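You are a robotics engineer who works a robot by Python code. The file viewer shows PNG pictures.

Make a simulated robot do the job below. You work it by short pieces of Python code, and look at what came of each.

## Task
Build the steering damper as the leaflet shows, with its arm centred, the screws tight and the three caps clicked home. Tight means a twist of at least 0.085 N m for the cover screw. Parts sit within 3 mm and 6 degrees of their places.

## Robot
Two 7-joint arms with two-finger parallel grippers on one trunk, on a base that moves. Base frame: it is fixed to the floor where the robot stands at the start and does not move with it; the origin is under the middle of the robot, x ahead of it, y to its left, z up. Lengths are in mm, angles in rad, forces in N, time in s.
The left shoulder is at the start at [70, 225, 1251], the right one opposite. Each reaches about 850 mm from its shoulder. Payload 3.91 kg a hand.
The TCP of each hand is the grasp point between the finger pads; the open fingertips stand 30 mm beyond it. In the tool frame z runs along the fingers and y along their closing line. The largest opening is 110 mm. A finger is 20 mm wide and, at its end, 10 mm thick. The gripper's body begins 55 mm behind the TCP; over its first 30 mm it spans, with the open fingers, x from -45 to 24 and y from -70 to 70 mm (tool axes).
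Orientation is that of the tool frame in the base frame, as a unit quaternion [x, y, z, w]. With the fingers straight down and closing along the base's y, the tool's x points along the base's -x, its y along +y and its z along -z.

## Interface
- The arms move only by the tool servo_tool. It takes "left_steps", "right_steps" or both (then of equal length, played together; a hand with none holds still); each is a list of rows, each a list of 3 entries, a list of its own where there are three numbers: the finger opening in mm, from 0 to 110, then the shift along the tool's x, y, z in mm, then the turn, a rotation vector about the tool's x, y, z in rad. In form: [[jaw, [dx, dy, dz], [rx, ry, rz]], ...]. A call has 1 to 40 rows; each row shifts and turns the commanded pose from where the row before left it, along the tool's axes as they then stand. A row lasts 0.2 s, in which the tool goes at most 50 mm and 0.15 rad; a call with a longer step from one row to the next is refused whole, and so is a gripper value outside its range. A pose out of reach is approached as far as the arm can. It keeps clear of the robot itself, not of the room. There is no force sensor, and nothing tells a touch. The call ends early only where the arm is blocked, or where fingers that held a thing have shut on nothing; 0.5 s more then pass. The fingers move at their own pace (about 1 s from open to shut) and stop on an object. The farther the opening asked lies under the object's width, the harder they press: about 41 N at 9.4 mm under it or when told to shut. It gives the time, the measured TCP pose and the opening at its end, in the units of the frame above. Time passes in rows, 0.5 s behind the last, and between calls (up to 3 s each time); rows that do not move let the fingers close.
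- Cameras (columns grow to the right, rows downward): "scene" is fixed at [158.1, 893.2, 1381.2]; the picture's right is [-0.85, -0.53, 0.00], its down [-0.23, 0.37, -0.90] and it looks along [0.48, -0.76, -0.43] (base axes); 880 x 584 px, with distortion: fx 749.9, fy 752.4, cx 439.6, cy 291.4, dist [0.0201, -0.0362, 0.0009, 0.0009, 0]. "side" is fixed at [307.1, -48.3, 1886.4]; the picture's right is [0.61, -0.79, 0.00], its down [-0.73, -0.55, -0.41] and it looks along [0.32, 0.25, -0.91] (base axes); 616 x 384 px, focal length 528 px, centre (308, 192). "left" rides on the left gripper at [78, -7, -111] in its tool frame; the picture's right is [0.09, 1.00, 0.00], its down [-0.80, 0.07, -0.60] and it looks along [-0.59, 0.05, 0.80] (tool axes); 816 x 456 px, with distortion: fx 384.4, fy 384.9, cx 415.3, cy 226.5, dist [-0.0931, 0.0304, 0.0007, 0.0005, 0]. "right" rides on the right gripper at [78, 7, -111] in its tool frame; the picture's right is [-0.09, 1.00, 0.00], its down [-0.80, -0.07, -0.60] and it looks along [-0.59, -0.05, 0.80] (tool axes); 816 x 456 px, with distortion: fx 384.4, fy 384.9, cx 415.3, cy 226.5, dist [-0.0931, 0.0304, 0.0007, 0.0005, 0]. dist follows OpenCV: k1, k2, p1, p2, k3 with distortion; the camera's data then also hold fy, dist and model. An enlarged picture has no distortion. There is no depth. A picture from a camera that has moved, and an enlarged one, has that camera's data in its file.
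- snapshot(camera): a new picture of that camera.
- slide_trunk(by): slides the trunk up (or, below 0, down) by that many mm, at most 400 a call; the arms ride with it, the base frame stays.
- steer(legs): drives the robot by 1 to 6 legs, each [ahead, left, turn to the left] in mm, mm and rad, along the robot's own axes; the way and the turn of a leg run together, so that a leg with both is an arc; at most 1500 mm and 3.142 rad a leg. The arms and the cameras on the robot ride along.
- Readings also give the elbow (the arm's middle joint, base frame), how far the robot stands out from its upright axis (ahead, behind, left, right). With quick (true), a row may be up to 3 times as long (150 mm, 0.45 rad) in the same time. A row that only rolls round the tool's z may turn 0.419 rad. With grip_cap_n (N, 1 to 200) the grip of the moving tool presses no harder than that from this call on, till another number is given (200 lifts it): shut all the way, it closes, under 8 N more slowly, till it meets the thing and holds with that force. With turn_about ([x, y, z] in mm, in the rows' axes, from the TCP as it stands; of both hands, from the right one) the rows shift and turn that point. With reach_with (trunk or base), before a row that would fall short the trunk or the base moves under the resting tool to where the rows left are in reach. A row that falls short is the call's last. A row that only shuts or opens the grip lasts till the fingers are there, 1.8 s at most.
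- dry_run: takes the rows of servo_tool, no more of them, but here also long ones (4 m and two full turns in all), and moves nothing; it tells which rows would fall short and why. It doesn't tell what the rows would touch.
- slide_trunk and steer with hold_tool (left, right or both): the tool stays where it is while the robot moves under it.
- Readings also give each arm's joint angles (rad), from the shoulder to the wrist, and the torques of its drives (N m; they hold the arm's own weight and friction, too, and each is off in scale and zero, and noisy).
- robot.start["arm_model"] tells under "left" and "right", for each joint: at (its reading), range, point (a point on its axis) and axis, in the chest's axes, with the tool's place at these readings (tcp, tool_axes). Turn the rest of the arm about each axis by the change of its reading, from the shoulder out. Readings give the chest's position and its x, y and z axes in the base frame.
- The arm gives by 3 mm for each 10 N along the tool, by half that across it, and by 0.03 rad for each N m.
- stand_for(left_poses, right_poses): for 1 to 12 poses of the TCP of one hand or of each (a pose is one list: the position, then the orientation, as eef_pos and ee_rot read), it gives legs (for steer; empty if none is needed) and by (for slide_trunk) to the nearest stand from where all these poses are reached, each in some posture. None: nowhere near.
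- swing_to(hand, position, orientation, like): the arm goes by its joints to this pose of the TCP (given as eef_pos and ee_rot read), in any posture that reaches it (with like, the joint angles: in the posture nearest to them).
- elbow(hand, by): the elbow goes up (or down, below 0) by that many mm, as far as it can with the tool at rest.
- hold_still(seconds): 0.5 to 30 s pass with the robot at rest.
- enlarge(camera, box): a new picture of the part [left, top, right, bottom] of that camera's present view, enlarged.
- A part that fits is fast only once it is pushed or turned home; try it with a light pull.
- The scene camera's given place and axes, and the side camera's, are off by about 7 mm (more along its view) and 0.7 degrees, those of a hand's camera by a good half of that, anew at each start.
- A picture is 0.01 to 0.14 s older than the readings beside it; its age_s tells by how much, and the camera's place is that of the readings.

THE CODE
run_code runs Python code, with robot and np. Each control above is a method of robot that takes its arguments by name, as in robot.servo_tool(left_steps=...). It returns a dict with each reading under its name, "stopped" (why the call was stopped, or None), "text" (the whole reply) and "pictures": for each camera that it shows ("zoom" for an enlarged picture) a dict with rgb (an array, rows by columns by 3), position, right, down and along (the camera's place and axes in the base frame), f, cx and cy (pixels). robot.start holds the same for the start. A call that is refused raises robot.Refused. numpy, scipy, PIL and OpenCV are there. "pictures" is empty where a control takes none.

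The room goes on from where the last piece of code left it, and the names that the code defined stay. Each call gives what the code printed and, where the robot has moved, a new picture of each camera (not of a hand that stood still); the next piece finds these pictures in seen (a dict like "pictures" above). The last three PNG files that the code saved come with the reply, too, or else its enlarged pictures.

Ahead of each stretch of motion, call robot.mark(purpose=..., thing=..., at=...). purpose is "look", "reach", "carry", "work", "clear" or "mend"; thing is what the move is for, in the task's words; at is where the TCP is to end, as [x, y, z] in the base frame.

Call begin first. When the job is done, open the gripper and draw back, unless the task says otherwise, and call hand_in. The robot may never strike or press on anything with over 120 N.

Request:
begin()

```text
The code runs in /workdir/runs/start0.
t: 0.0
left_eef_pos: [368.6, 357.6, 1176.5]
left_ee_rot: [0.0, 1.0, -0.001, -0.001]
left_gripper_width: 109.9
left_joint angles: [0.024, 2.251, 0.267, 2.089, -1.419, 0.719, 2.234]
left_joint torques: [8.51, 7.46, 5.59, -3.14, -0.03, 0.02, 0.05]
left_elbow: [86.0, 456.7, 1444.7]
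right_eef_pos: [442.1, -32.1, 1113.4]
right_ee_rot: [0.0, 1.0, -0.001, -0.001]
right_gripper_width: 110.0
right_joint angles: [2.573, 0.119, -2.344, 1.868, -0.703, 0.789, -3.005]
right_joint torques: [11.77, 2.98, 2.67, -5.79, -0.19, 0.0, -0.09]
right_elbow: [241.2, -244.1, 1499.8]
trunk travel left (down, up): [-746.0, 194.0]
robot x, y, heading: [2.5, -4.2, -0.001]
stands out: [488.0, 265.0, 538.0, 314.0]
chest position: [3.6, 0.4, 1251.4]
chest axes: [[1.0, 0.0, -0.0032], [0.0, 1.0, -0.0015], [0.0032, 0.0015, 1.0]]
at 0 s; pictures: scene, right, left, side
```

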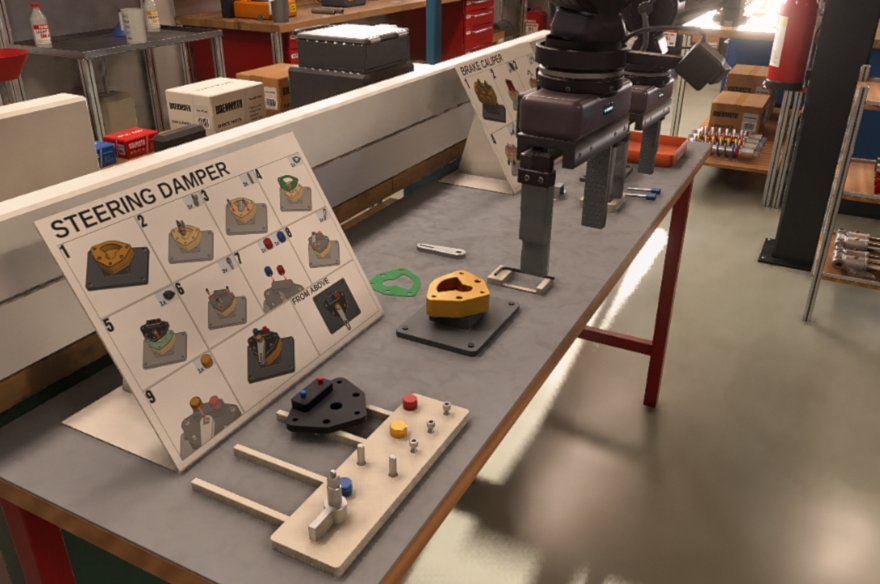

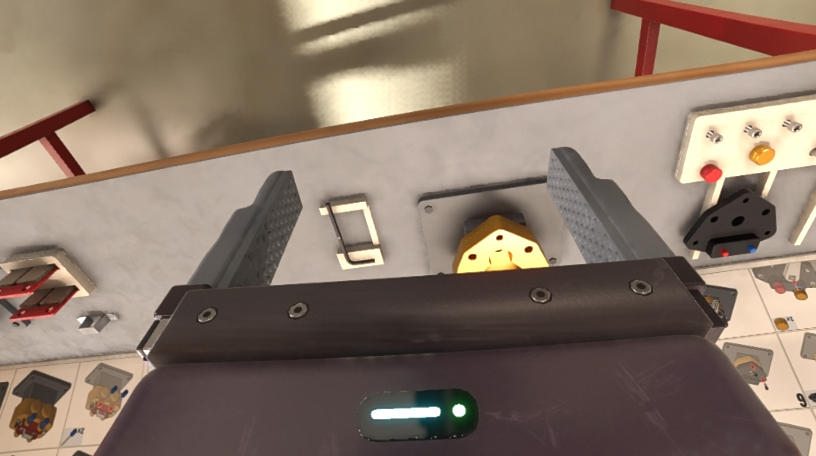

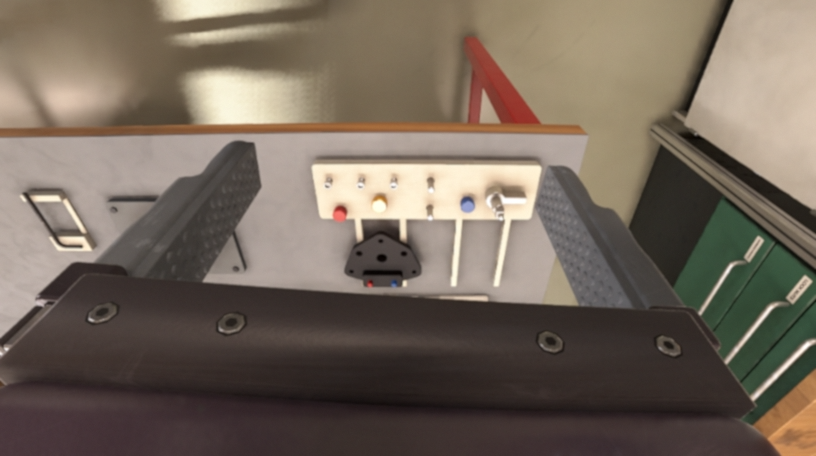

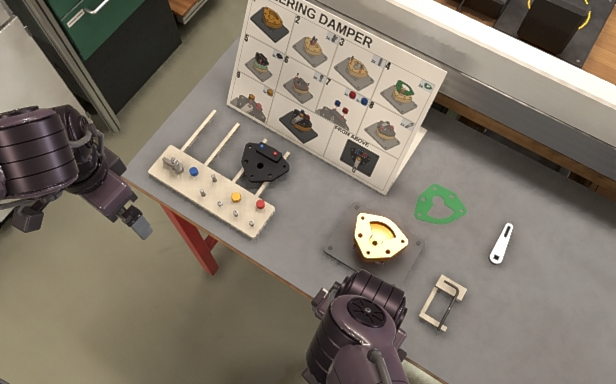

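```python
import cv2, json
from PIL import Image
def save(name, rgb): Image.fromarray(rgb).save(name)
def zoom(cam, box, name=None):
    r = robot.enlarge(camera=cam, box=box)
    p = r['pictures']['zoom']
    if name: save(name, p['rgb'])
    return p
p=zoom('scene',[40,190,200,320],'a.png')
print({k:(v if k!='rgb' else v.shape) for k,v in p.items()})
p=zoom('scene',[180,140,340,270],'b.png')
p=zoom('scene',[100,260,260,390],'c.png')
print(robot.start.keys()); print(robot.start['arm_model'])
```

```text
{'position': array([ 158.1,  893.2, 1381.2]), 'right': array([-0.8461, -0.533 ,  0.    ]), 'down': array([-0.2312,  0.367 , -0.901 ]), 'along': array([ 0.4803, -0.7623, -0.4338]), 'f': 3360.7, 'cx': 1870.8, 'cy': 453.0, 'age_s': 0.048, 'rgb': (580, 880, 3)}
dict_keys(['stopped', 'text', 't', 'left_eef_pos', 'left_ee_rot', 'left_gripper_width', 'left_joint angles', 'left_joint torques', 'left_elbow', 'right_eef_pos', 'right_ee_rot', 'right_gripper_width', 'right_joint angles', 'right_joint torques', 'right_elbow', 'trunk travel left (down, up)', 'robot x, y, heading', 'stands out', 'chest position', 'chest axes', 'pictures', 'arm_model'])
{'left': {'at': [0.02496, 2.25113, 0.26738, 2.08951, -1.4186, 0.7189, 2.23385], 'range': [[-1.15192, 2.96706], [-0.40143, 2.56563], [-2.56563, 2.56563], [0.03491, 2.51327], [-1.46608, 1.46608], [-2.00713, 2.00713], [-3.00197, 3.00197]], 'point': [[66.0, 153.1, 0.6], [66.0, 223.1, 0.7], [64.4, 293.0, 57.4], [79.9, 452.7, 194.4], [328.8, 313.6, 176.1], [359.5, 352.7, 119.9], [359.8, 352.8, 64.9]], 'axis': [[0.0, -1.0, -0.0015], [0.9996, 0.0, 0.0281], [0.0177, -0.7764, -0.63], [0.2852, 0.6079, -0.7411], [-0.4597, -0.5917, -0.6622], [-0.7881, 0.6156, -0.003], [-0.0054, -0.0021, 1.0]], 'slides': [False, False, False, False, False, False, False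], 'tcp': [360.5, 353.1, -70.1], 'tool_axes': [[-1.0, 0.0, -0.0054], [0.0, 1.0, 0.0021], [0.0054, 0.0021, -1.0]]}, 'right': {'at': [2.57314, 0.11798, -2.34398, 1.86715, -0.70284, 0.78906, -3.00598], 'range': [[-1.15192, 2.96706], [-0.40143, 2.56563], [-2.56563, 2.56563], [0.03491, 2.51327], [-1.46608, 1.46608], [-2.00713, 2.00713], [-3.00197, 3.00197]], 'point': [[66.0, -156.9, 0.2], [66.0, -226.9, 0.1], [113.9, -237.6, 75.5], [238.3, -248.3, 245.6], [380.9, -42.7, 107.7], [434.0, -35.4, 55.2], [434.3, -35.3, 0.2]], 'axis': [[0.0, -1.0, -0.0015], [0.8445, 0.0008, -0.5356], [0.5319, -0.1189, 0.8384], [-0.5603, 0.6929, 0.4537], [0.6941, 0.094, 0.7137], [-0.1354, 0.9908, 0.0012], [0.0055, 0.002, -1.0]], 'slides': [False, False, False, False, False, False, False], 'tcp': [435.0, -35.0, -134.8], 'tool_axes': [[-1.0, -0.0002, -0.0055], [-0.0002, 1.0, 0.002], [0.0055, 0.002, -1.0]]}}
at 0 s; pictures: a.png, b.png, c.png
```

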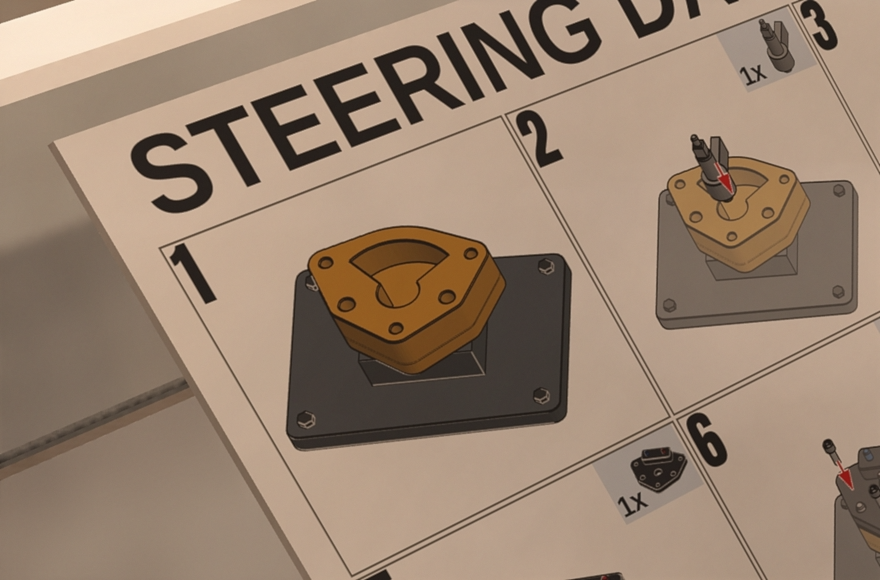

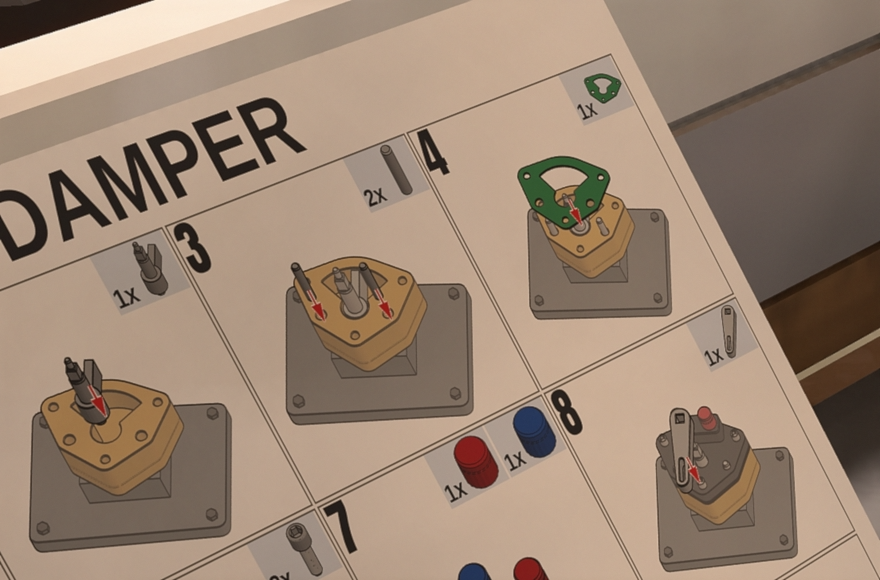

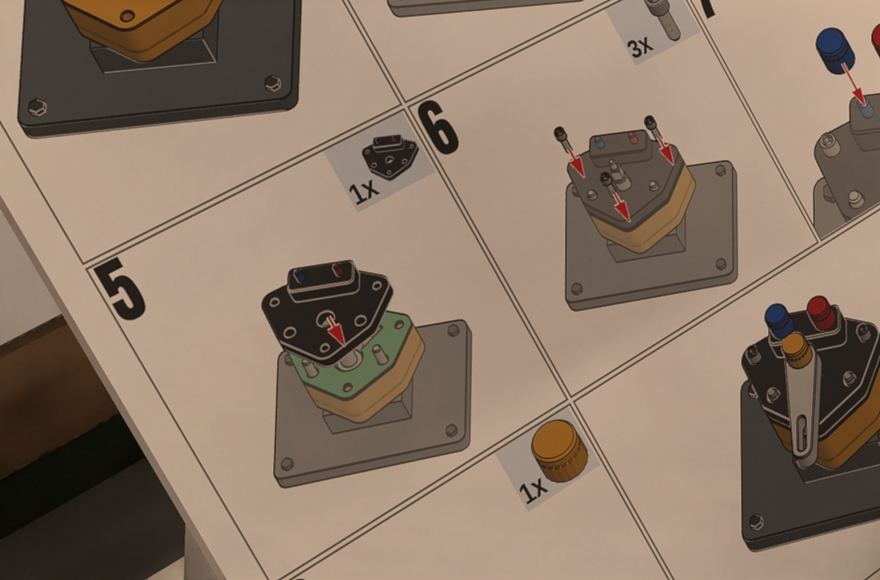

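```python
p=zoom('scene',[240,200,390,320],'a.png')
p=zoom('scene',[230,270,390,400],'b.png')
p=zoom('scene',[140,340,290,480],'c.png')
```

```text
at 0 s; pictures: a.png, b.png, c.png
```

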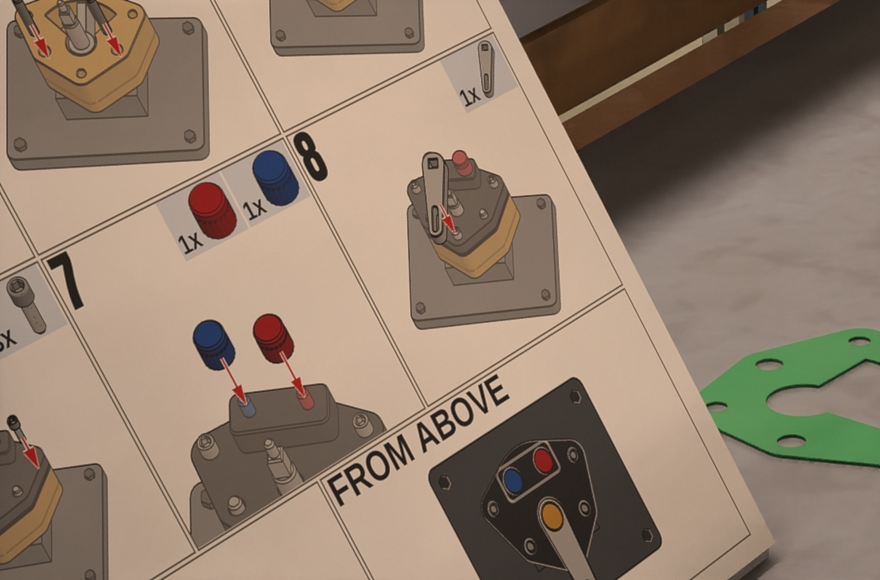

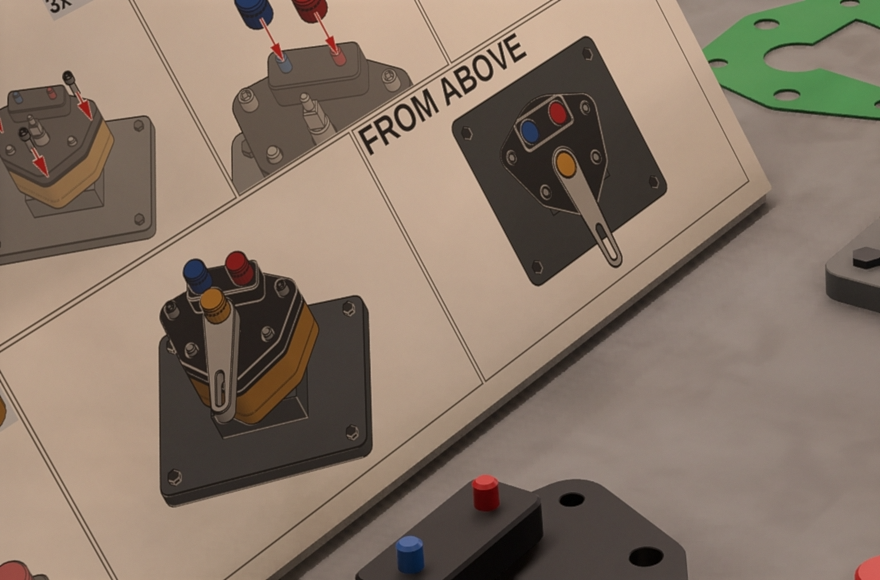

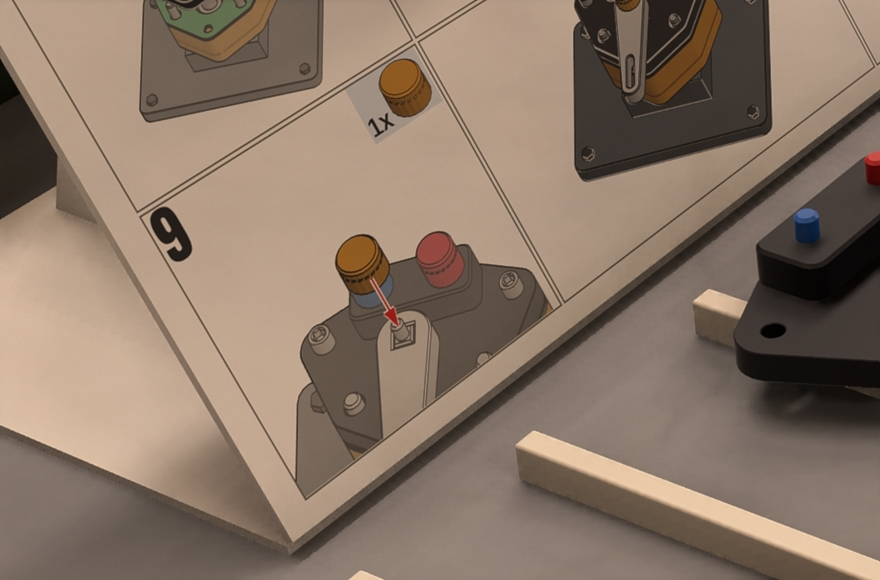

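```python
p=zoom('scene',[270,365,480,505],'a.png')
p=zoom('scene',[270,440,430,580],'b.png')
p=zoom('scene',[360,225,570,365],'c.png')
```

```text
at 0 s; pictures: a.png, b.png, c.png
```

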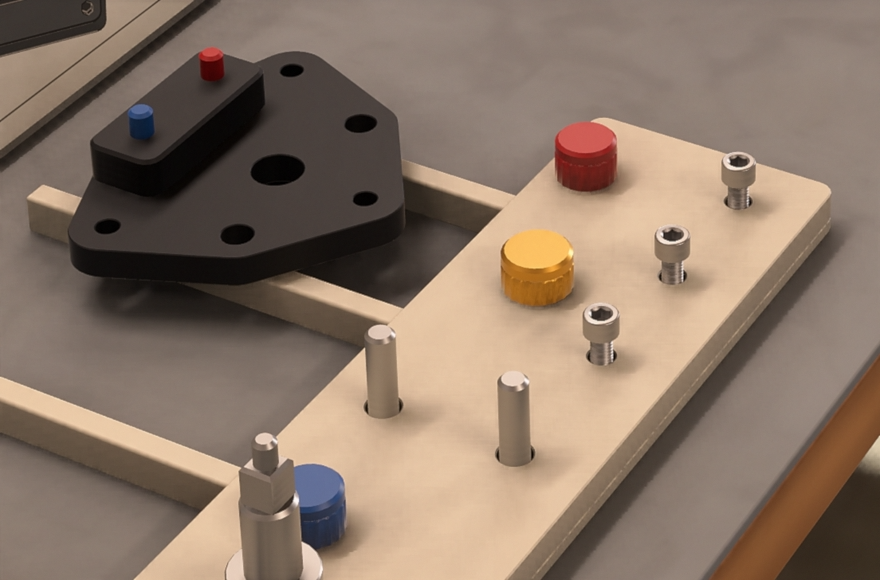

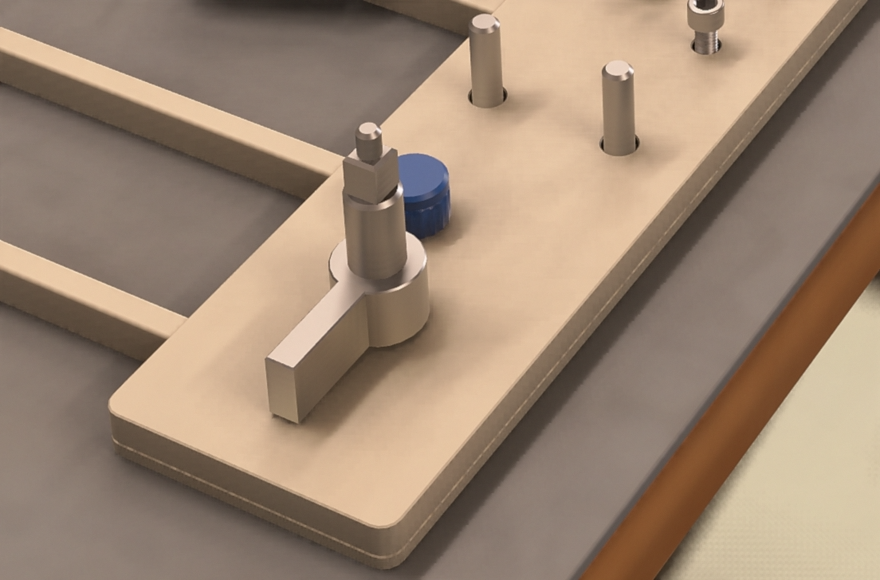

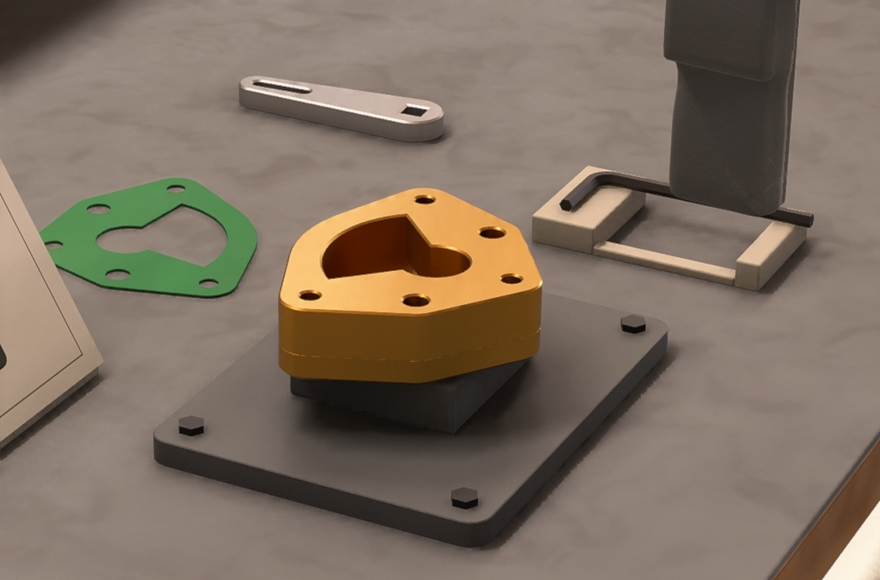

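```python
p=zoom('side',[140,130,310,245],'a.png')
p=zoom('side',[315,195,435,285],'b.png')
p=zoom('side',[400,175,540,340],'c.png')
```

```text
at 0 s; pictures: a.png, b.png, c.png
```

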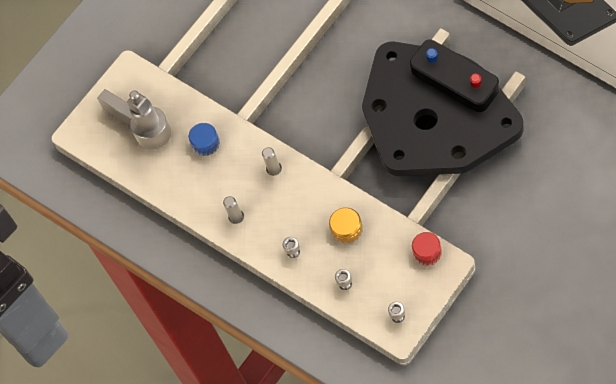

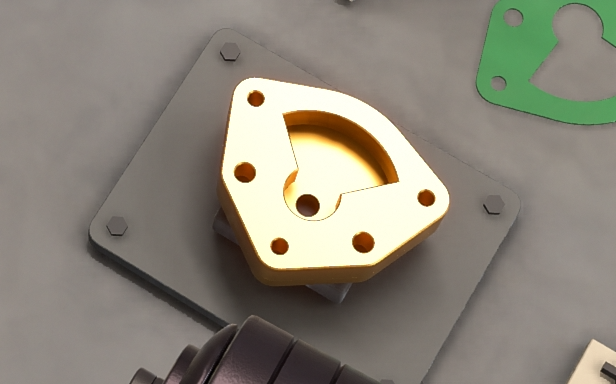

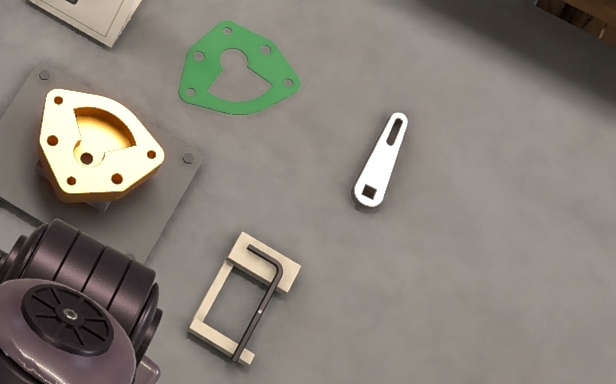

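```python
for k,v in robot.start['pictures'].items():
    print(k,{a:(b if a!='rgb' else b.shape) for a,b in v.items()})
print(robot.start['left_eef_pos'],robot.start['left_ee_rot'],robot.start['right_ee_rot'])
Z={}
Z['L0a']=zoom('left',[300,150,440,295],'a.png')
Z['L0b']=zoom('left',[410,155,550,235],'b.png')
Z['R0a']=zoom('right',[405,175,575,280],'c.png')
for k in Z: print(k,{a:(b if a!='rgb' else b.shape) for a,b in Z[k].items()})
```

```text
scene {'position': array([ 158.1,  893.2, 1381.2]), 'right': array([-0.8461, -0.533 ,  0.    ]), 'down': array([-0.2312,  0.367 , -0.901 ]), 'along': array([ 0.4803, -0.7623, -0.4338]), 'f': 749.9, 'cx': 439.6, 'cy': 291.4, 'fy': 752.4, 'dist': array([ 0.0201, -0.0362,  0.0009,  0.0009,  0.    ]), 'model': 'radial', 'age_s': 0.048, 'rgb': (584, 880, 3)}
right {'position': array([ 363. ,  -24.8, 1225.8]), 'right': array([ 8.810e-02,  9.961e-01, -9.000e-04]), 'down': array([ 0.8014, -0.0703,  0.5939]), 'along': array([ 0.5915, -0.053 , -0.8046]), 'f': 384.4, 'cx': 415.3, 'cy': 226.5, 'fy': 384.9, 'dist': array([-0.0931,  0.0304,  0.0007,  0.0005,  0.    ]), 'model': 'radial', 'age_s': 0.018, 'rgb': (456, 816, 3)}
left {'position': array([ 292.6,  349.8, 1288.4]), 'right': array([-0.0899,  0.9959, -0.0016]), 'down': array([0.8006, 0.0733, 0.5947]), 'along': array([ 0.5924,  0.0522, -0.8039]), 'f': 384.4, 'cx': 415.3, 'cy': 226.5, 'fy': 384.9, 'dist': array([-0.0931,  0.0304,  0.0007,  0.0005,  0.    ]), 'model': 'radial', 'age_s': 0.012, 'rgb': (456, 816, 3)}
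side {'position': array([ 307.1,  -48.3, 1886.4]), 'right': array([ 0.6069, -0.7948,  0.    ]), 'down': array([-0.7266, -0.5548, -0.4053]), 'along': array([ 0.3221,  0.246 , -0.9142]), 'f': 527.5, 'cx': 308.0, 'cy': 192.0, 'age_s': 0.058, 'rgb': (384, 616, 3)}
[368.6, 357.6, 1176.5] [0.0, 1.0, -0.001, -0.001] [0.0, 1.0, -0.001, -0.001]
L0a {'position': array([ 292.6,  349.8, 1288.4]), 'right': array([-0.0899,  0.9959, -0.0016]), 'down': array([0.8006, 0.0733, 0.5947]), 'along': array([ 0.5924,  0.0522, -0.8039]), 'f': 1187.3, 'cx': 550.1, 'cy': 239.0, 'age_s': 0.012, 'rgb': (453, 816, 3)}
L0b {'position': array([ 292.6,  349.8, 1288.4]), 'right': array([-0.0899,  0.9959, -0.0016]), 'down': array([0.8006, 0.0733, 0.5947]), 'along': array([ 0.5924,  0.0522, -0.8039]), 'f': 2147.3, 'cx': 41.3, 'cy': 404.7, 'age_s': 0.012, 'rgb': (453, 816, 3)}
R0a {'position': array([ 363. ,  -24.8, 1225.8]), 'right': array([ 8.810e-02,  9.961e-01, -9.000e-04]), 'down': array([ 0.8014, -0.0703,  0.5939]), 'along': array([ 0.5915, -0.053 , -0.8046]), 'f': 1630.9, 'cx': 85.2, 'cy': 222.1, 'age_s': 0.018, 'rgb': (453, 816, 3)}
at 0 s; pictures: a.png, b.png, c.png
```

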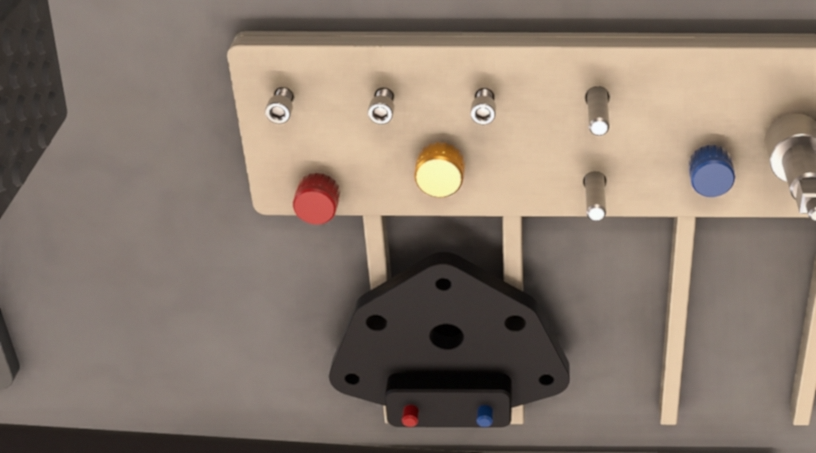

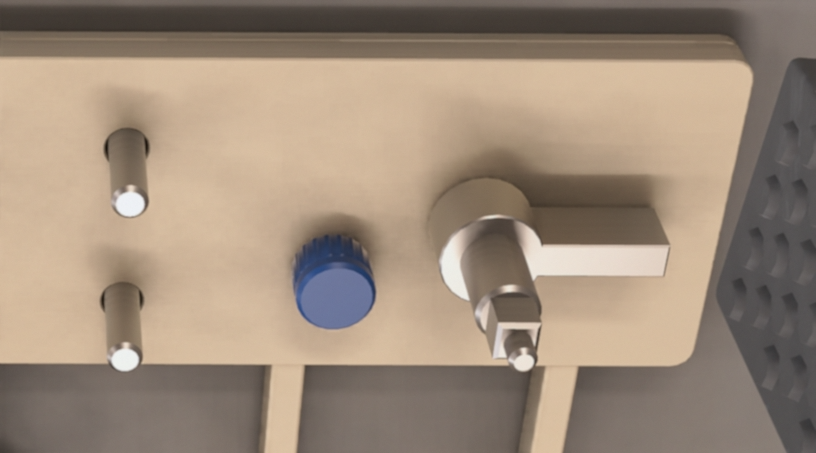

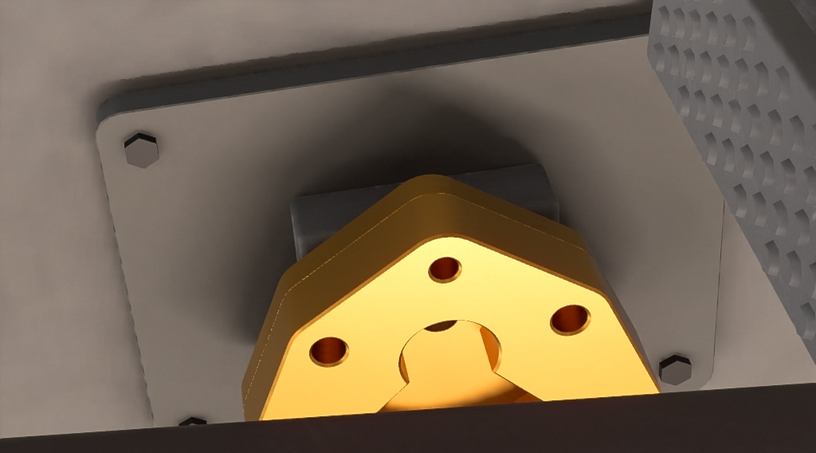

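```python
Z['R0b']=zoom('right',[670,100,816,270],'a.png')
Z['R0c']=zoom('right',[305,185,405,280],'b.png')
Z['L0c']=zoom('left',[10,175,170,265],'c.png')
```

```text
at 0 s; pictures: a.png, b.png, c.png
```

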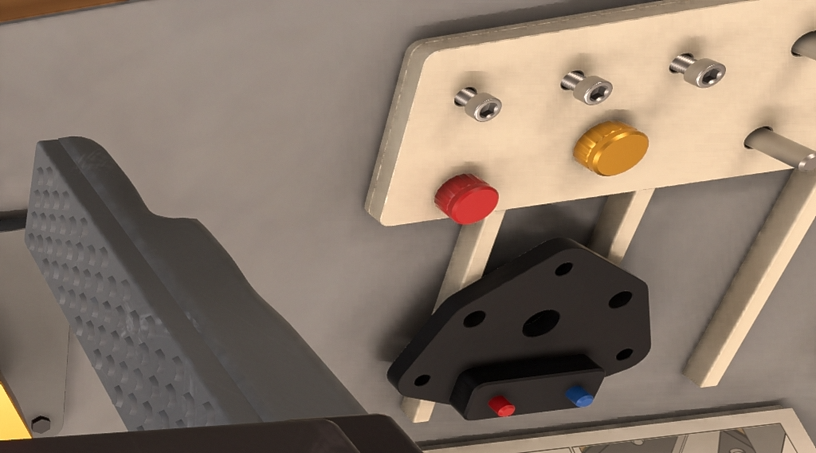

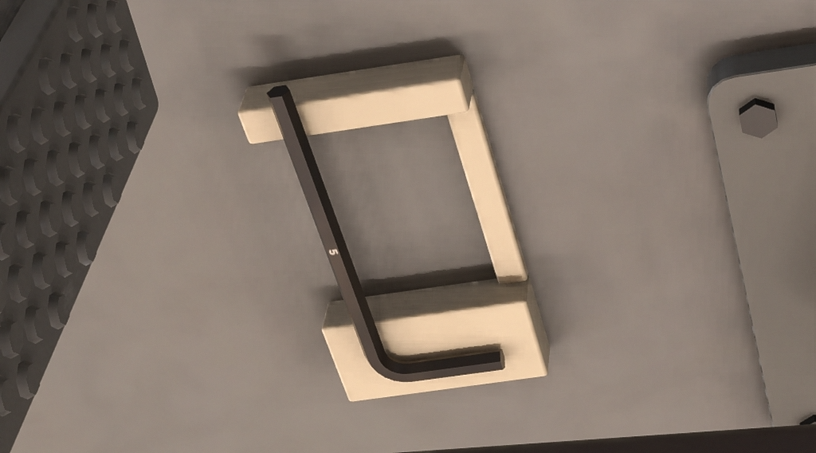

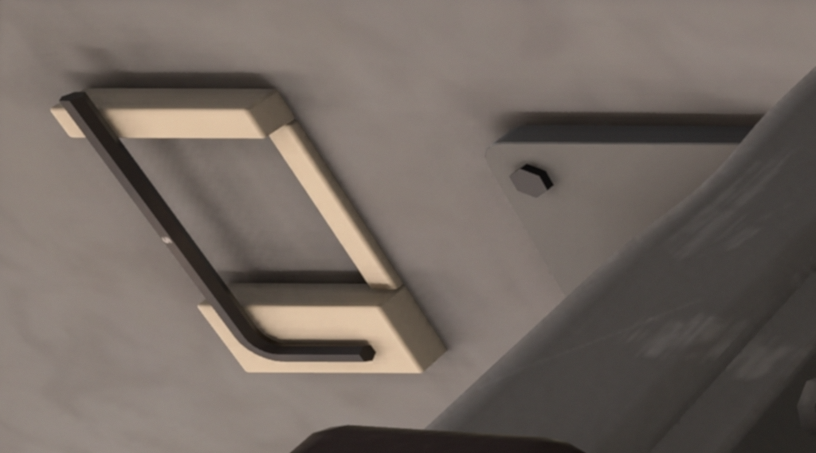

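```python
Z['S_tray']=zoom('scene',[270,365,480,505])
Z['S_vane']=zoom('scene',[270,440,430,580])
Z['S_hous']=zoom('scene',[360,225,570,365])
Z['T_tray']=zoom('side',[140,130,310,245])
Z['T_hous']=zoom('side',[315,195,435,285])
Z['T_key']=zoom('side',[400,175,540,340])
Z['S_h2']=zoom('scene',[415,260,505,325],'a.png')
Z['S_c2']=zoom('scene',[280,370,375,440],'b.png')
Z['S_s2']=zoom('scene',[380,390,470,460],'c.png')
```

```text
at 0 s; pictures: a.png, b.png, c.png
```

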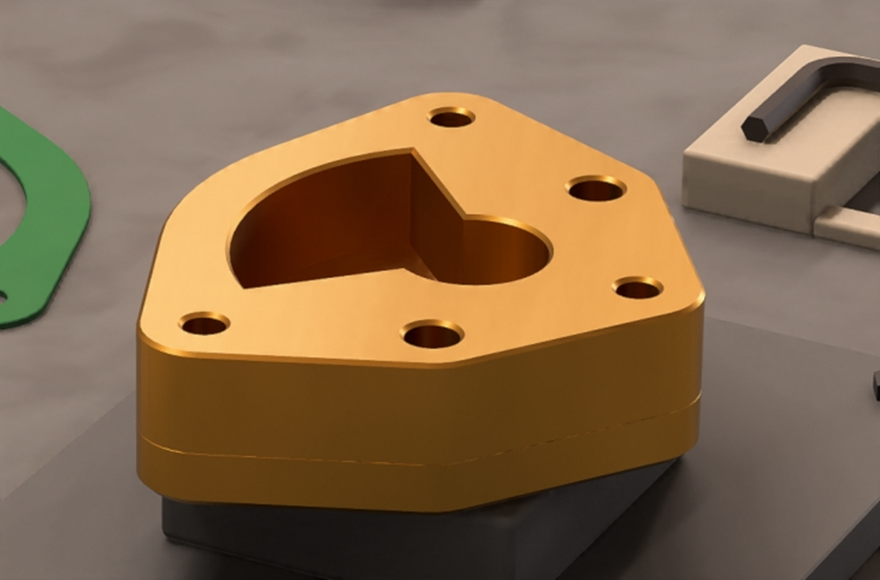

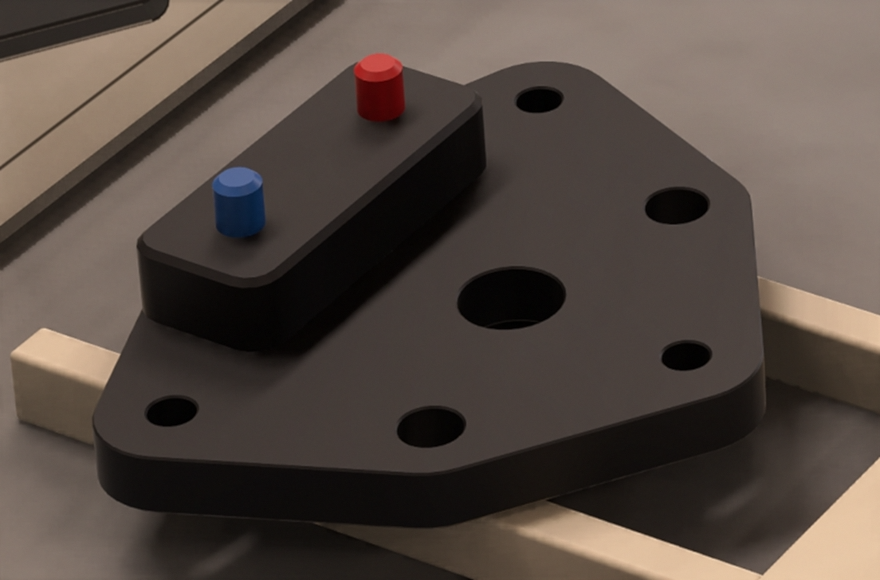

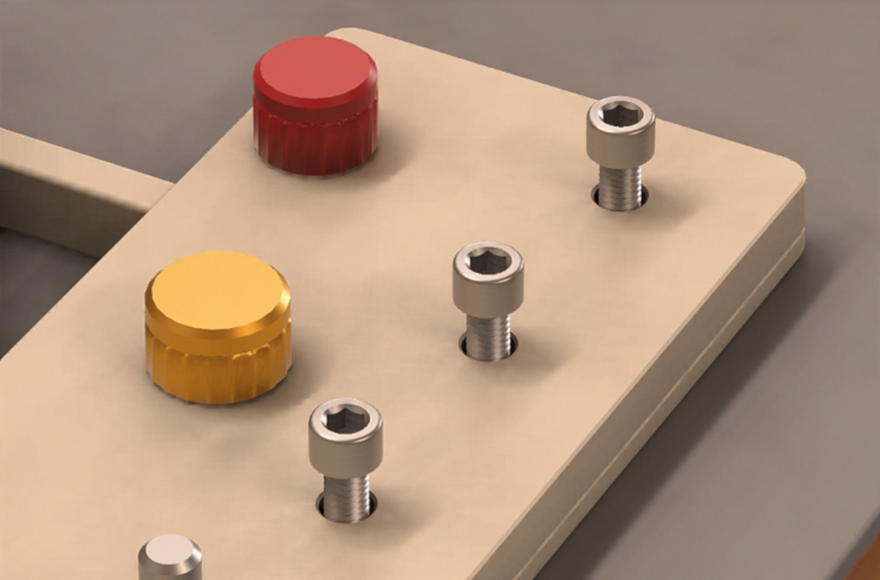

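```python
from scipy.spatial.transform import Rotation as Rot
from scipy.optimize import least_squares
np.set_printoptions(precision=2,suppress=True,linewidth=160)
OBS={
'S_s2':dict(sc1=(621,113),sc2=(488,259),sc3=(346,416),red=(315,67),gold=(218,288),dw2=(170,549)),
'S_c2':dict(cSR=(539,99),cDR=(677,205),cF=(686,355),cDL=(431,426),cSL=(172,411),cC=(511,297),cRed=(379,63),cBlue=(238,177)),
'S_h2':dict(hSR=(451,116),hDR=(596,188),hF=(637,287),hDL=(432,333),hSL=(204,323)),
'S_vane':dict(dw1=(617,68),vtop=(368,129)),
'S_hous':dict(bFR=(633,321),bFL=(464,494),bBL=(191,422)),
'L0a':dict(sc1=(279,112),sc2=(381,112),sc3=(483,113),red=(315,203),gold=(439,175),cF=(443,284),cDR=(376,323),cDL=(514,323),cC=(446,336),cSR=(352,379),cSL=(546,380),cRed=(410,420),cBlue=(485,420)),
'L0b':dict(dw1=(130,204),dw2=(125,359),blue=(335,294),vtop=(524,361)),
'R0a':dict(hF=(444,269),hDR=(329,351),hDL=(570,319),bFR=(142,153),bBL=(677,372)),
'R0b':dict(sc1=(486,108),sc2=(598,91),sc3=(712,74),red=(472,202),gold=(617,151),cF=(564,269),cDR=(474,319),cDL=(620,299),cC=(541,323),cSR=(422,380),cSL=(624,354),cRed=(507,409),cBlue=(587,400)),
'T_tray':dict(sc1=(397,310),sc2=(343,277),sc3=(291,244),dw1=(230,202),dw2=(269,153),vtop=(134,96),red=(426,246),gold=(345,222),blue=(203,136),cF=(399,154),cDR=(458,152),cDL=(379,105),cC=(426,119),cSR=(506,122),cSL=(392,56),cRed=(476,77),cBlue=(432,53)),
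'T_hous':dict(hF=(280,246),hDR=(363,242),hDL=(245,172),hSR=(426,198),hSL=(256,98),bBL=(230,51),bFL=(117,226),bBR=(494,204)),
'L0c':dict(bFR=(528,181)),
}
def camR(p):
    R=np.stack([p['right'],p['down'],p['along']],1)
    u,s,vt=np.linalg.svd(R); return u@vt
CAMS='STLR'
COR={c:np.zeros(6) for c in CAMS}   # correction in the camera's own axes
def pose(p,c,cor=None):
    k=(cor or COR)[c]; R=camR(p)
    return p['position']+R@k[:3], R@Rot.from_rotvec(k[3:]).as_matrix()
def proj(p,c,X,cor=None):
    t,R=pose(p,c,cor); q=(np.asarray(X,float)-t)@R
    x=q[...,0]/q[...,2]; y=q[...,1]/q[...,2]
    if 'dist' in p:
        k1,k2,p1,p2,k3=p['dist']; r2=x*x+y*y; f=1+k1*r2+k2*r2*r2
        x,y=x*f+2*p1*x*y+p2*(r2+2*x*x), y*f+p1*(r2+2*y*y)+2*p2*x*y
    return np.stack([p['f']*x+p['cx'],p.get('fy',p['f'])*y+p['cy']],-1)
def ray(p,c,uv,cor=None):
    t,R=pose(p,c,cor)
    if 'dist' in p:
        K=np.array([[p['f'],0,p['cx']],[0,p['fy'],p['cy']],[0,0,1]])
        x,y=cv2.undistortPoints(np.array([[uv]],float),K,p['dist'])[0,0]
    else: x,y=(uv[0]-p['cx'])/p['f'],(uv[1]-p['cy'])/p['f']
    d=R@np.array([x,y,1]); return t,d/np.linalg.norm(d)
def tri(rays):
    A=np.zeros((3,3));b=np.zeros(3)
    for t,d in rays:
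        M=np.eye(3)-np.outer(d,d);A+=M;b+=M@t
    return np.linalg.solve(A,b)
def onz(k,uv,z):
    t,d=ray(Z[k],k[0],uv); return t+d*(z-t[2])/d[2]
names=sorted({n for o in OBS.values() for n in o})
P={n:tri([ray(Z[k],k[0],o[n]) for k,o in OBS.items() if n in o]) for n in names}
def res(x):
    cor={c:x[6*i:6*i+6] for i,c in enumerate(CAMS)}
    X=x[24:].reshape(-1,3); r=[]
    for k,o in OBS.items():
        idx=[names.index(n) for n in o]
        r.append(((proj(Z[k],k[0],X[idx],cor)-np.array(list(o.values())))/0.7).ravel())
    for c in CAMS:
        s=1 if c in 'ST' else 0.55
        r.append(cor[c][:3]/(5*s)); r.append(cor[c][3:]/(0.008*s))
    for grp in (['sc1','sc2','sc3'],['dw1','dw2'],['hF','hDR','hDL','hSR','hSL'],['cF','cDR','cDL','cSR','cSL','cC'],['bFR','bFL','bBL','bBR']):
        z=X[[names.index(n) for n in grp],2]; r.append((z-z.mean())/0.1)
    return np.concatenate(r)
P['bBR']=onz('T_hous',OBS['T_hous']['bBR'],P['bBL'][2])
x0=np.r_[np.zeros(24),np.concatenate([P[n] for n in names])]
s=least_squares(res,x0,x_scale='jac')
print(s.cost,len(s.fun))
for i,c in enumerate(CAMS): COR[c]=s.x[6*i:6*i+6]; print(c,COR[c][:3],np.degrees(COR[c][3:]))
C=np.linalg.inv(s.jac.T@s.jac); sd=np.sqrt(np.diag(C))
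for i,n in enumerate(names): P[n]=s.x[24+3*i:27+3*i]; print(n,P[n],sd[24+3*i:27+3*i])
```

```text
15812.114623199961 214
S [-23.94 -14.44  -2.4 ] [-0.64  1.45 -0.87]
T [-9.28 14.49  5.78] [ 0.84  0.42 -0.16]
L [ -2.23 -12.32   0.25] [-1.33  0.8  -0.31]
R [ 0.68  9.59 -1.17] [0.64 0.88 0.62]
bBL [695.77 125.04 878.12] [2.85 2.13 2.97]
bBR [708.77 -17.74 878.26] [3.02 2.46 2.97]
bFL [593.15 116.5  878.18] [2.49 2.05 2.96]
bFR [603.97 -24.6  878.47] [2.59 2.36 2.97]
blue [553.07 444.05 881.86] [2.5  2.23 3.13]
cBlue [680.18 359.54 905.38] [2.75 2.14 2.86]
cC [648.8  339.86 885.89] [2.64 2.08 2.92]
cDL [638.86 369.69 885.94] [2.61 2.11 2.92]
cDR [643.35 308.72 885.82] [2.61 2.05 2.92]
cF [619.95 337.51 885.86] [2.53 2.05 2.91]
cRed [682.97 325.84 904.93] [2.74 2.1  2.86]
cSL [670.5  386.23 885.98] [2.73 2.17 2.92]
cSR [677.12 297.76 885.85] [2.74 2.08 2.92]
dw1 [526.79 393.75 899.87] [2.26 2.06 2.82]
dw2 [539.7  392.24 900.87] [2.3  2.07 2.82]
gold [565.11 333.14 888.04] [2.36 2.   2.88]
hDL [635.72  78.1  921.17] [2.6  2.11 2.79]
hDR [639.58  17.97 921.36] [2.66 2.24 2.79]
hF [616.59  46.03 921.26] [2.56 2.15 2.79]
hSL [667.37  95.07 921.15] [2.71 2.12 2.79]
hSR [673.56   6.44 921.22] [2.79 2.3  2.8 ]
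red [582.51 283.1  888.52] [2.4  1.97 2.87]
sc1 [539.25 270.79 890.29] [2.27 1.93 2.85]
sc2 [536.42 310.41 890.46] [2.27 1.95 2.85]
sc3 [533.57 349.88 890.68] [2.27 1.99 2.85]
vtop [538.86 474.97 929.48] [2.32 2.25 2.72]
at 0 s; pictures: none, as the robot has not moved
```

```python
OBS['S_s2']['dw1']=OBS['S_s2'].pop('dw2'); OBS['S_vane']['dw2']=(484,21)
s=least_squares(res,x0,x_scale='jac')
print(s.cost,len(s.fun))
for i,c in enumerate(CAMS): COR[c]=s.x[6*i:6*i+6]; print(c,COR[c][:3],np.degrees(COR[c][3:]))
C=np.linalg.inv(s.jac.T@s.jac); sd=np.sqrt(np.diag(C))
for i,n in enumerate(names): P[n]=s.x[24+3*i:27+3*i]; print(n,P[n],sd[24+3*i:27+3*i])
```

```text
89.70847601785569 216
S [  7.69  -5.76 -11.76] [-0.43 -0.16 -0.2 ]
T [-1.79  0.49  5.38] [-0.21  0.27  0.06]
L [-1.2  -1.12  8.64] [0.39 0.22 0.05]
R [-0.86  2.73 -5.5 ] [ 0.23 -0.11  0.28]
bBL [698.62 119.42 867.69] [2.88 2.15 3.  ]
bBR [710.14 -24.83 867.67] [3.04 2.48 3.  ]
bFL [593.81 110.71 867.65] [2.5  2.07 3.  ]
bFR [605.83 -32.95 867.68] [2.62 2.39 3.  ]
blue [553.11 439.38 877.73] [2.49 2.22 3.15]
cBlue [680.3  355.19 896.11] [2.75 2.14 2.88]
cC [648.42 335.44 876.13] [2.64 2.08 2.95]
cDL [638.   365.39 876.08] [2.62 2.11 2.95]
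cDR [642.99 304.15 876.13] [2.62 2.05 2.95]
cF [618.69 333.05 876.1 ] [2.54 2.05 2.94]
cRed [683.2  321.44 895.94] [2.75 2.1  2.88]
cSL [670.63 382.11 876.08] [2.74 2.17 2.95]
cSR [677.91 293.14 876.18] [2.75 2.08 2.95]
dw1 [526.45 389.66 890.18] [2.27 2.06 2.86]
dw2 [566.23 393.03 890.23] [2.39 2.09 2.86]
gold [562.31 328.65 878.31] [2.36 2.   2.91]
hDL [636.63  72.46 912.33] [2.62 2.12 2.81]
hDR [641.56  11.47 912.33] [2.68 2.26 2.82]
hF [617.47  40.09 912.27] [2.57 2.17 2.81]
hSL [669.18  88.99 912.31] [2.73 2.13 2.82]
hSR [676.44   0.15 912.36] [2.81 2.33 2.82]
red [580.42 278.68 879.2 ] [2.4  1.97 2.9 ]
sc1 [536.33 266.33 880.76] [2.27 1.93 2.88]
sc2 [533.07 305.94 880.85] [2.27 1.95 2.88]
sc3 [529.83 345.39 880.93] [2.27 1.99 2.88]
vtop [537.49 470.55 922.05] [2.32 2.24 2.74]
at 0 s; pictures: none, as the robot has not moved
```

```python
Z['S_f']=zoom('scene',[490,140,680,290],'a.png')
Z['L_f']=zoom('left',[180,120,620,300],'b.png')
Z['R_f']=zoom('right',[220,125,630,290],'c.png')
```

```text
at 0 s; pictures: a.png, b.png, c.png
```

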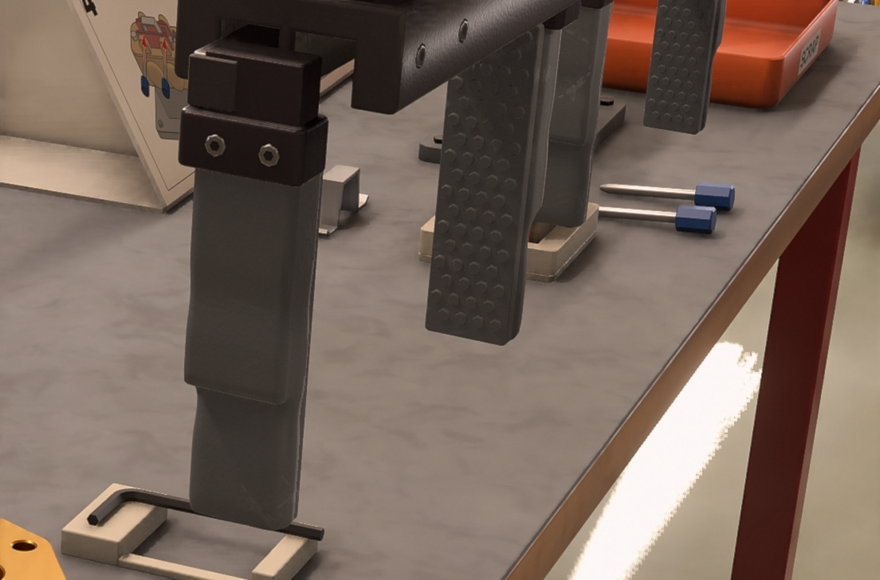

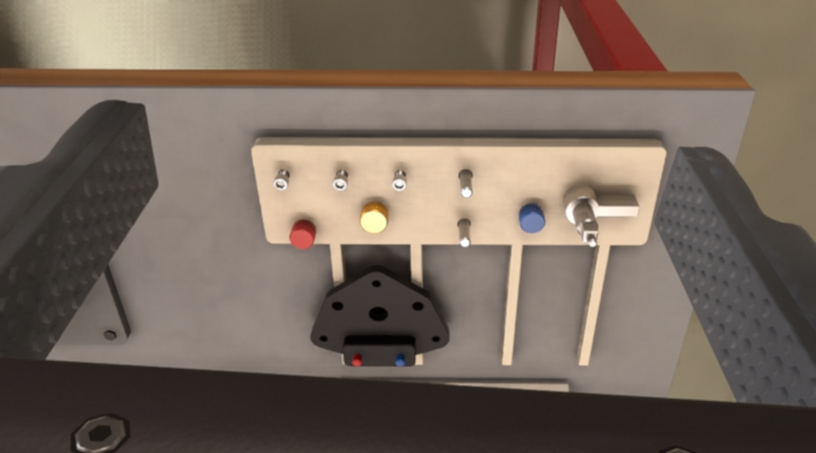

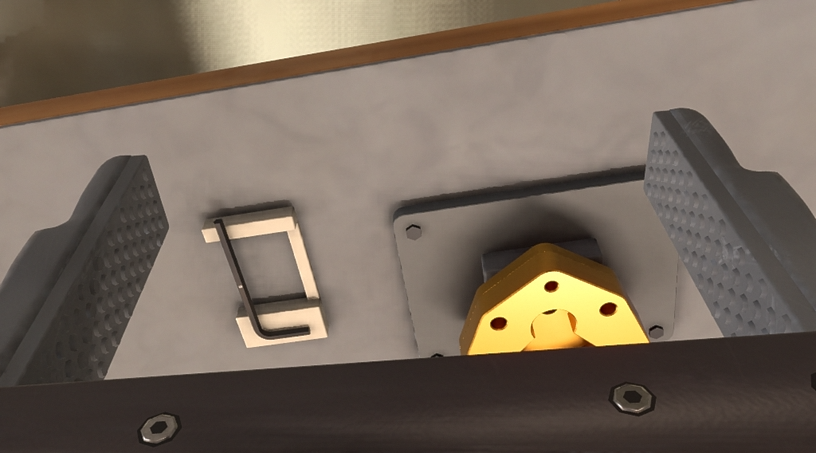

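```python
def grid(ims,name,cols=2):
    h=max(i.shape[0] for i in ims);w=max(i.shape[1] for i in ims)
    rows=(len(ims)+cols-1)//cols
    G=np.zeros((rows*h,cols*w,3),np.uint8)
    for k,i in enumerate(ims): G[(k//cols)*h:(k//cols)*h+i.shape[0],(k%cols)*w:(k%cols)*w+i.shape[1]]=i
    save(name,G)
def gam(i,g=0.6): return (255*(i/255.)**g).astype(np.uint8)
Z['L_f1']=zoom('left',[180,130,320,205]);Z['L_f2']=zoom('left',[480,152,620,227])
Z['R_f1']=zoom('right',[220,152,360,227]);Z['R_f2']=zoom('right',[490,130,630,205])
grid([gam(Z[k]['rgb']) for k in ['L_f1','L_f2']],'a.png',1)
grid([gam(Z[k]['rgb']) for k in ['R_f1','R_f2']],'b.png',1)
Z['S_f2']=zoom('scene',[565,150,675,240]); save('c.png',gam(Z['S_f2']['rgb']))
```

```text
at 0 s; pictures: a.png, b.png, c.png
```

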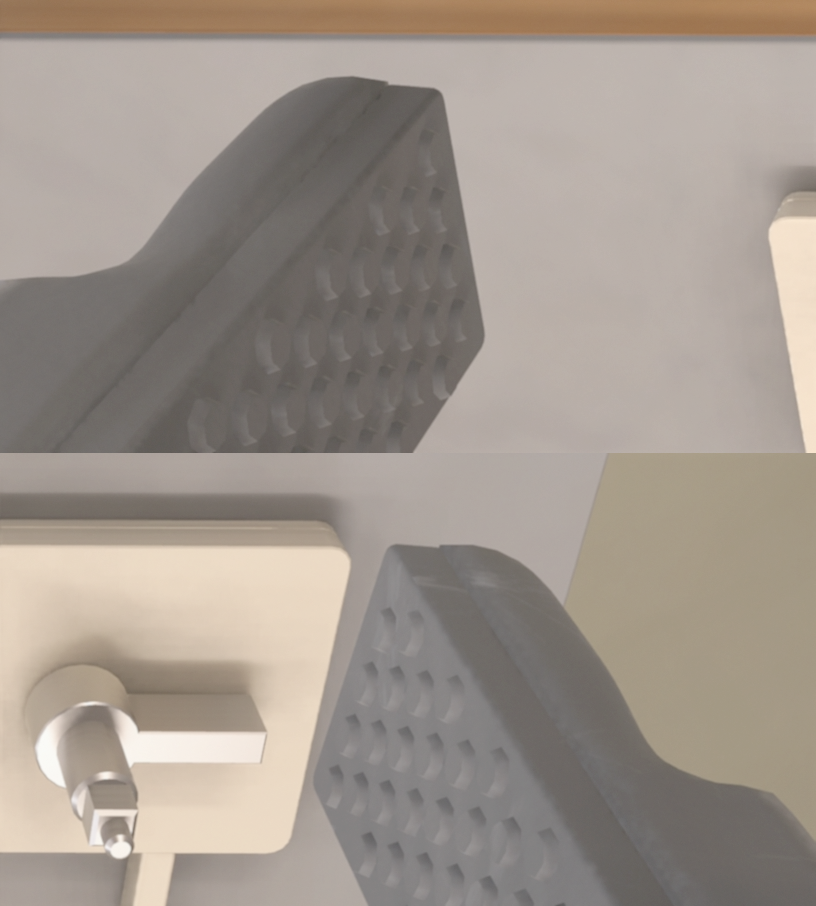

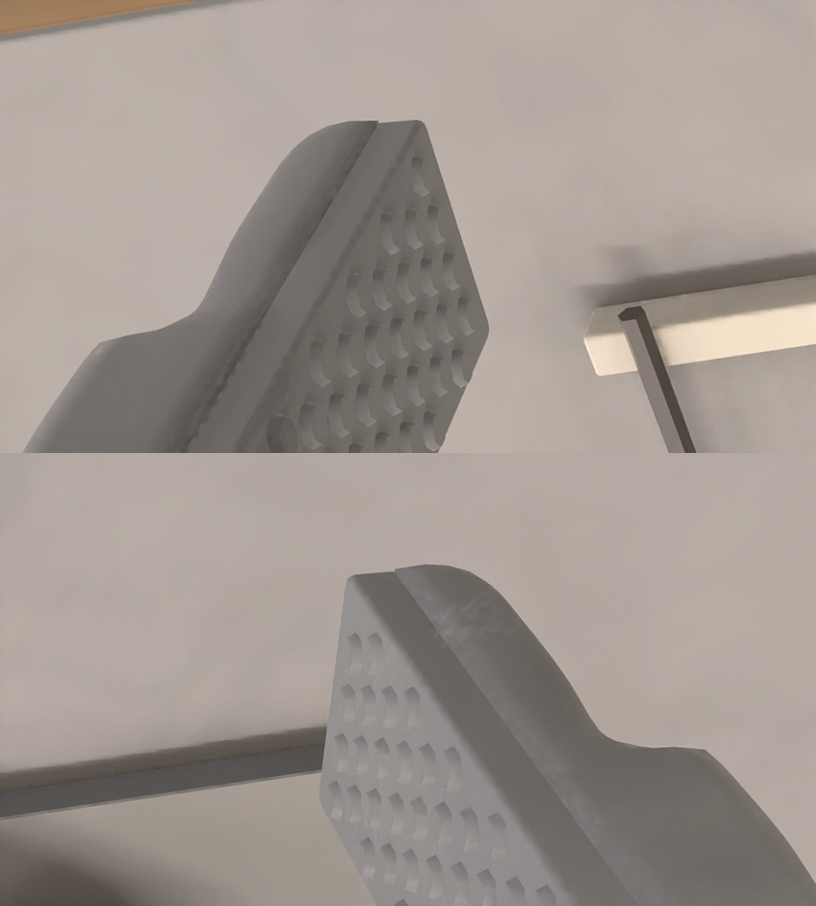

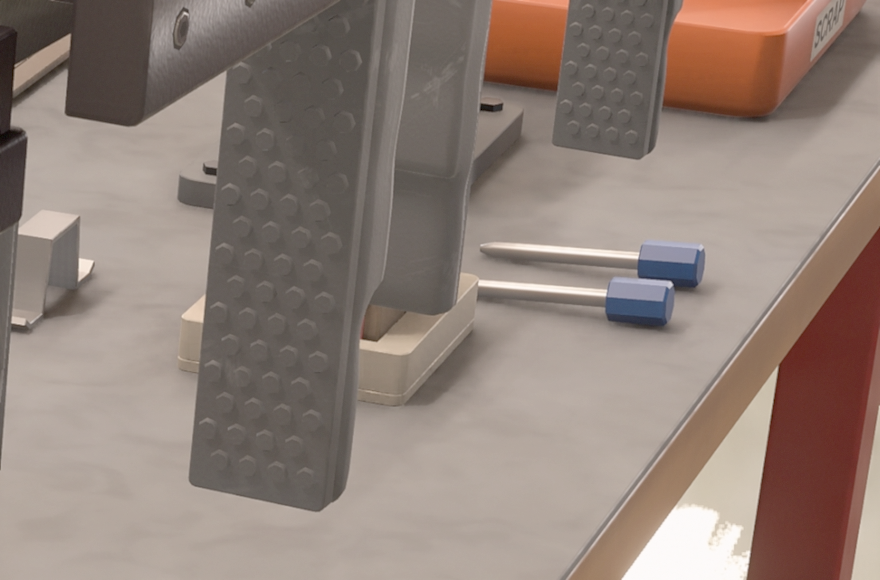

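```python
ims=[]
for c,cam,pts in (('L','left',[(102,313),(231,323),(551,342),(669,345)]),('R','right',[(207,315),(298,310),(540,295),(641,287)])):
    for i,(u,v) in enumerate(pts):
        k=f'{c}_b{i}'; Z[k]=zoom(cam,[u-68,v-38,u+68,v+38]); im=gam(Z[k]['rgb'])
        ims.append(im[76:376,258:558])
grid(ims,'a.png',4)
Z['S_f3']=zoom('scene',[550,100,660,180]); save('b.png',gam(Z['S_f3']['rgb']))
```

```text
at 0 s; pictures: a.png, b.png
```

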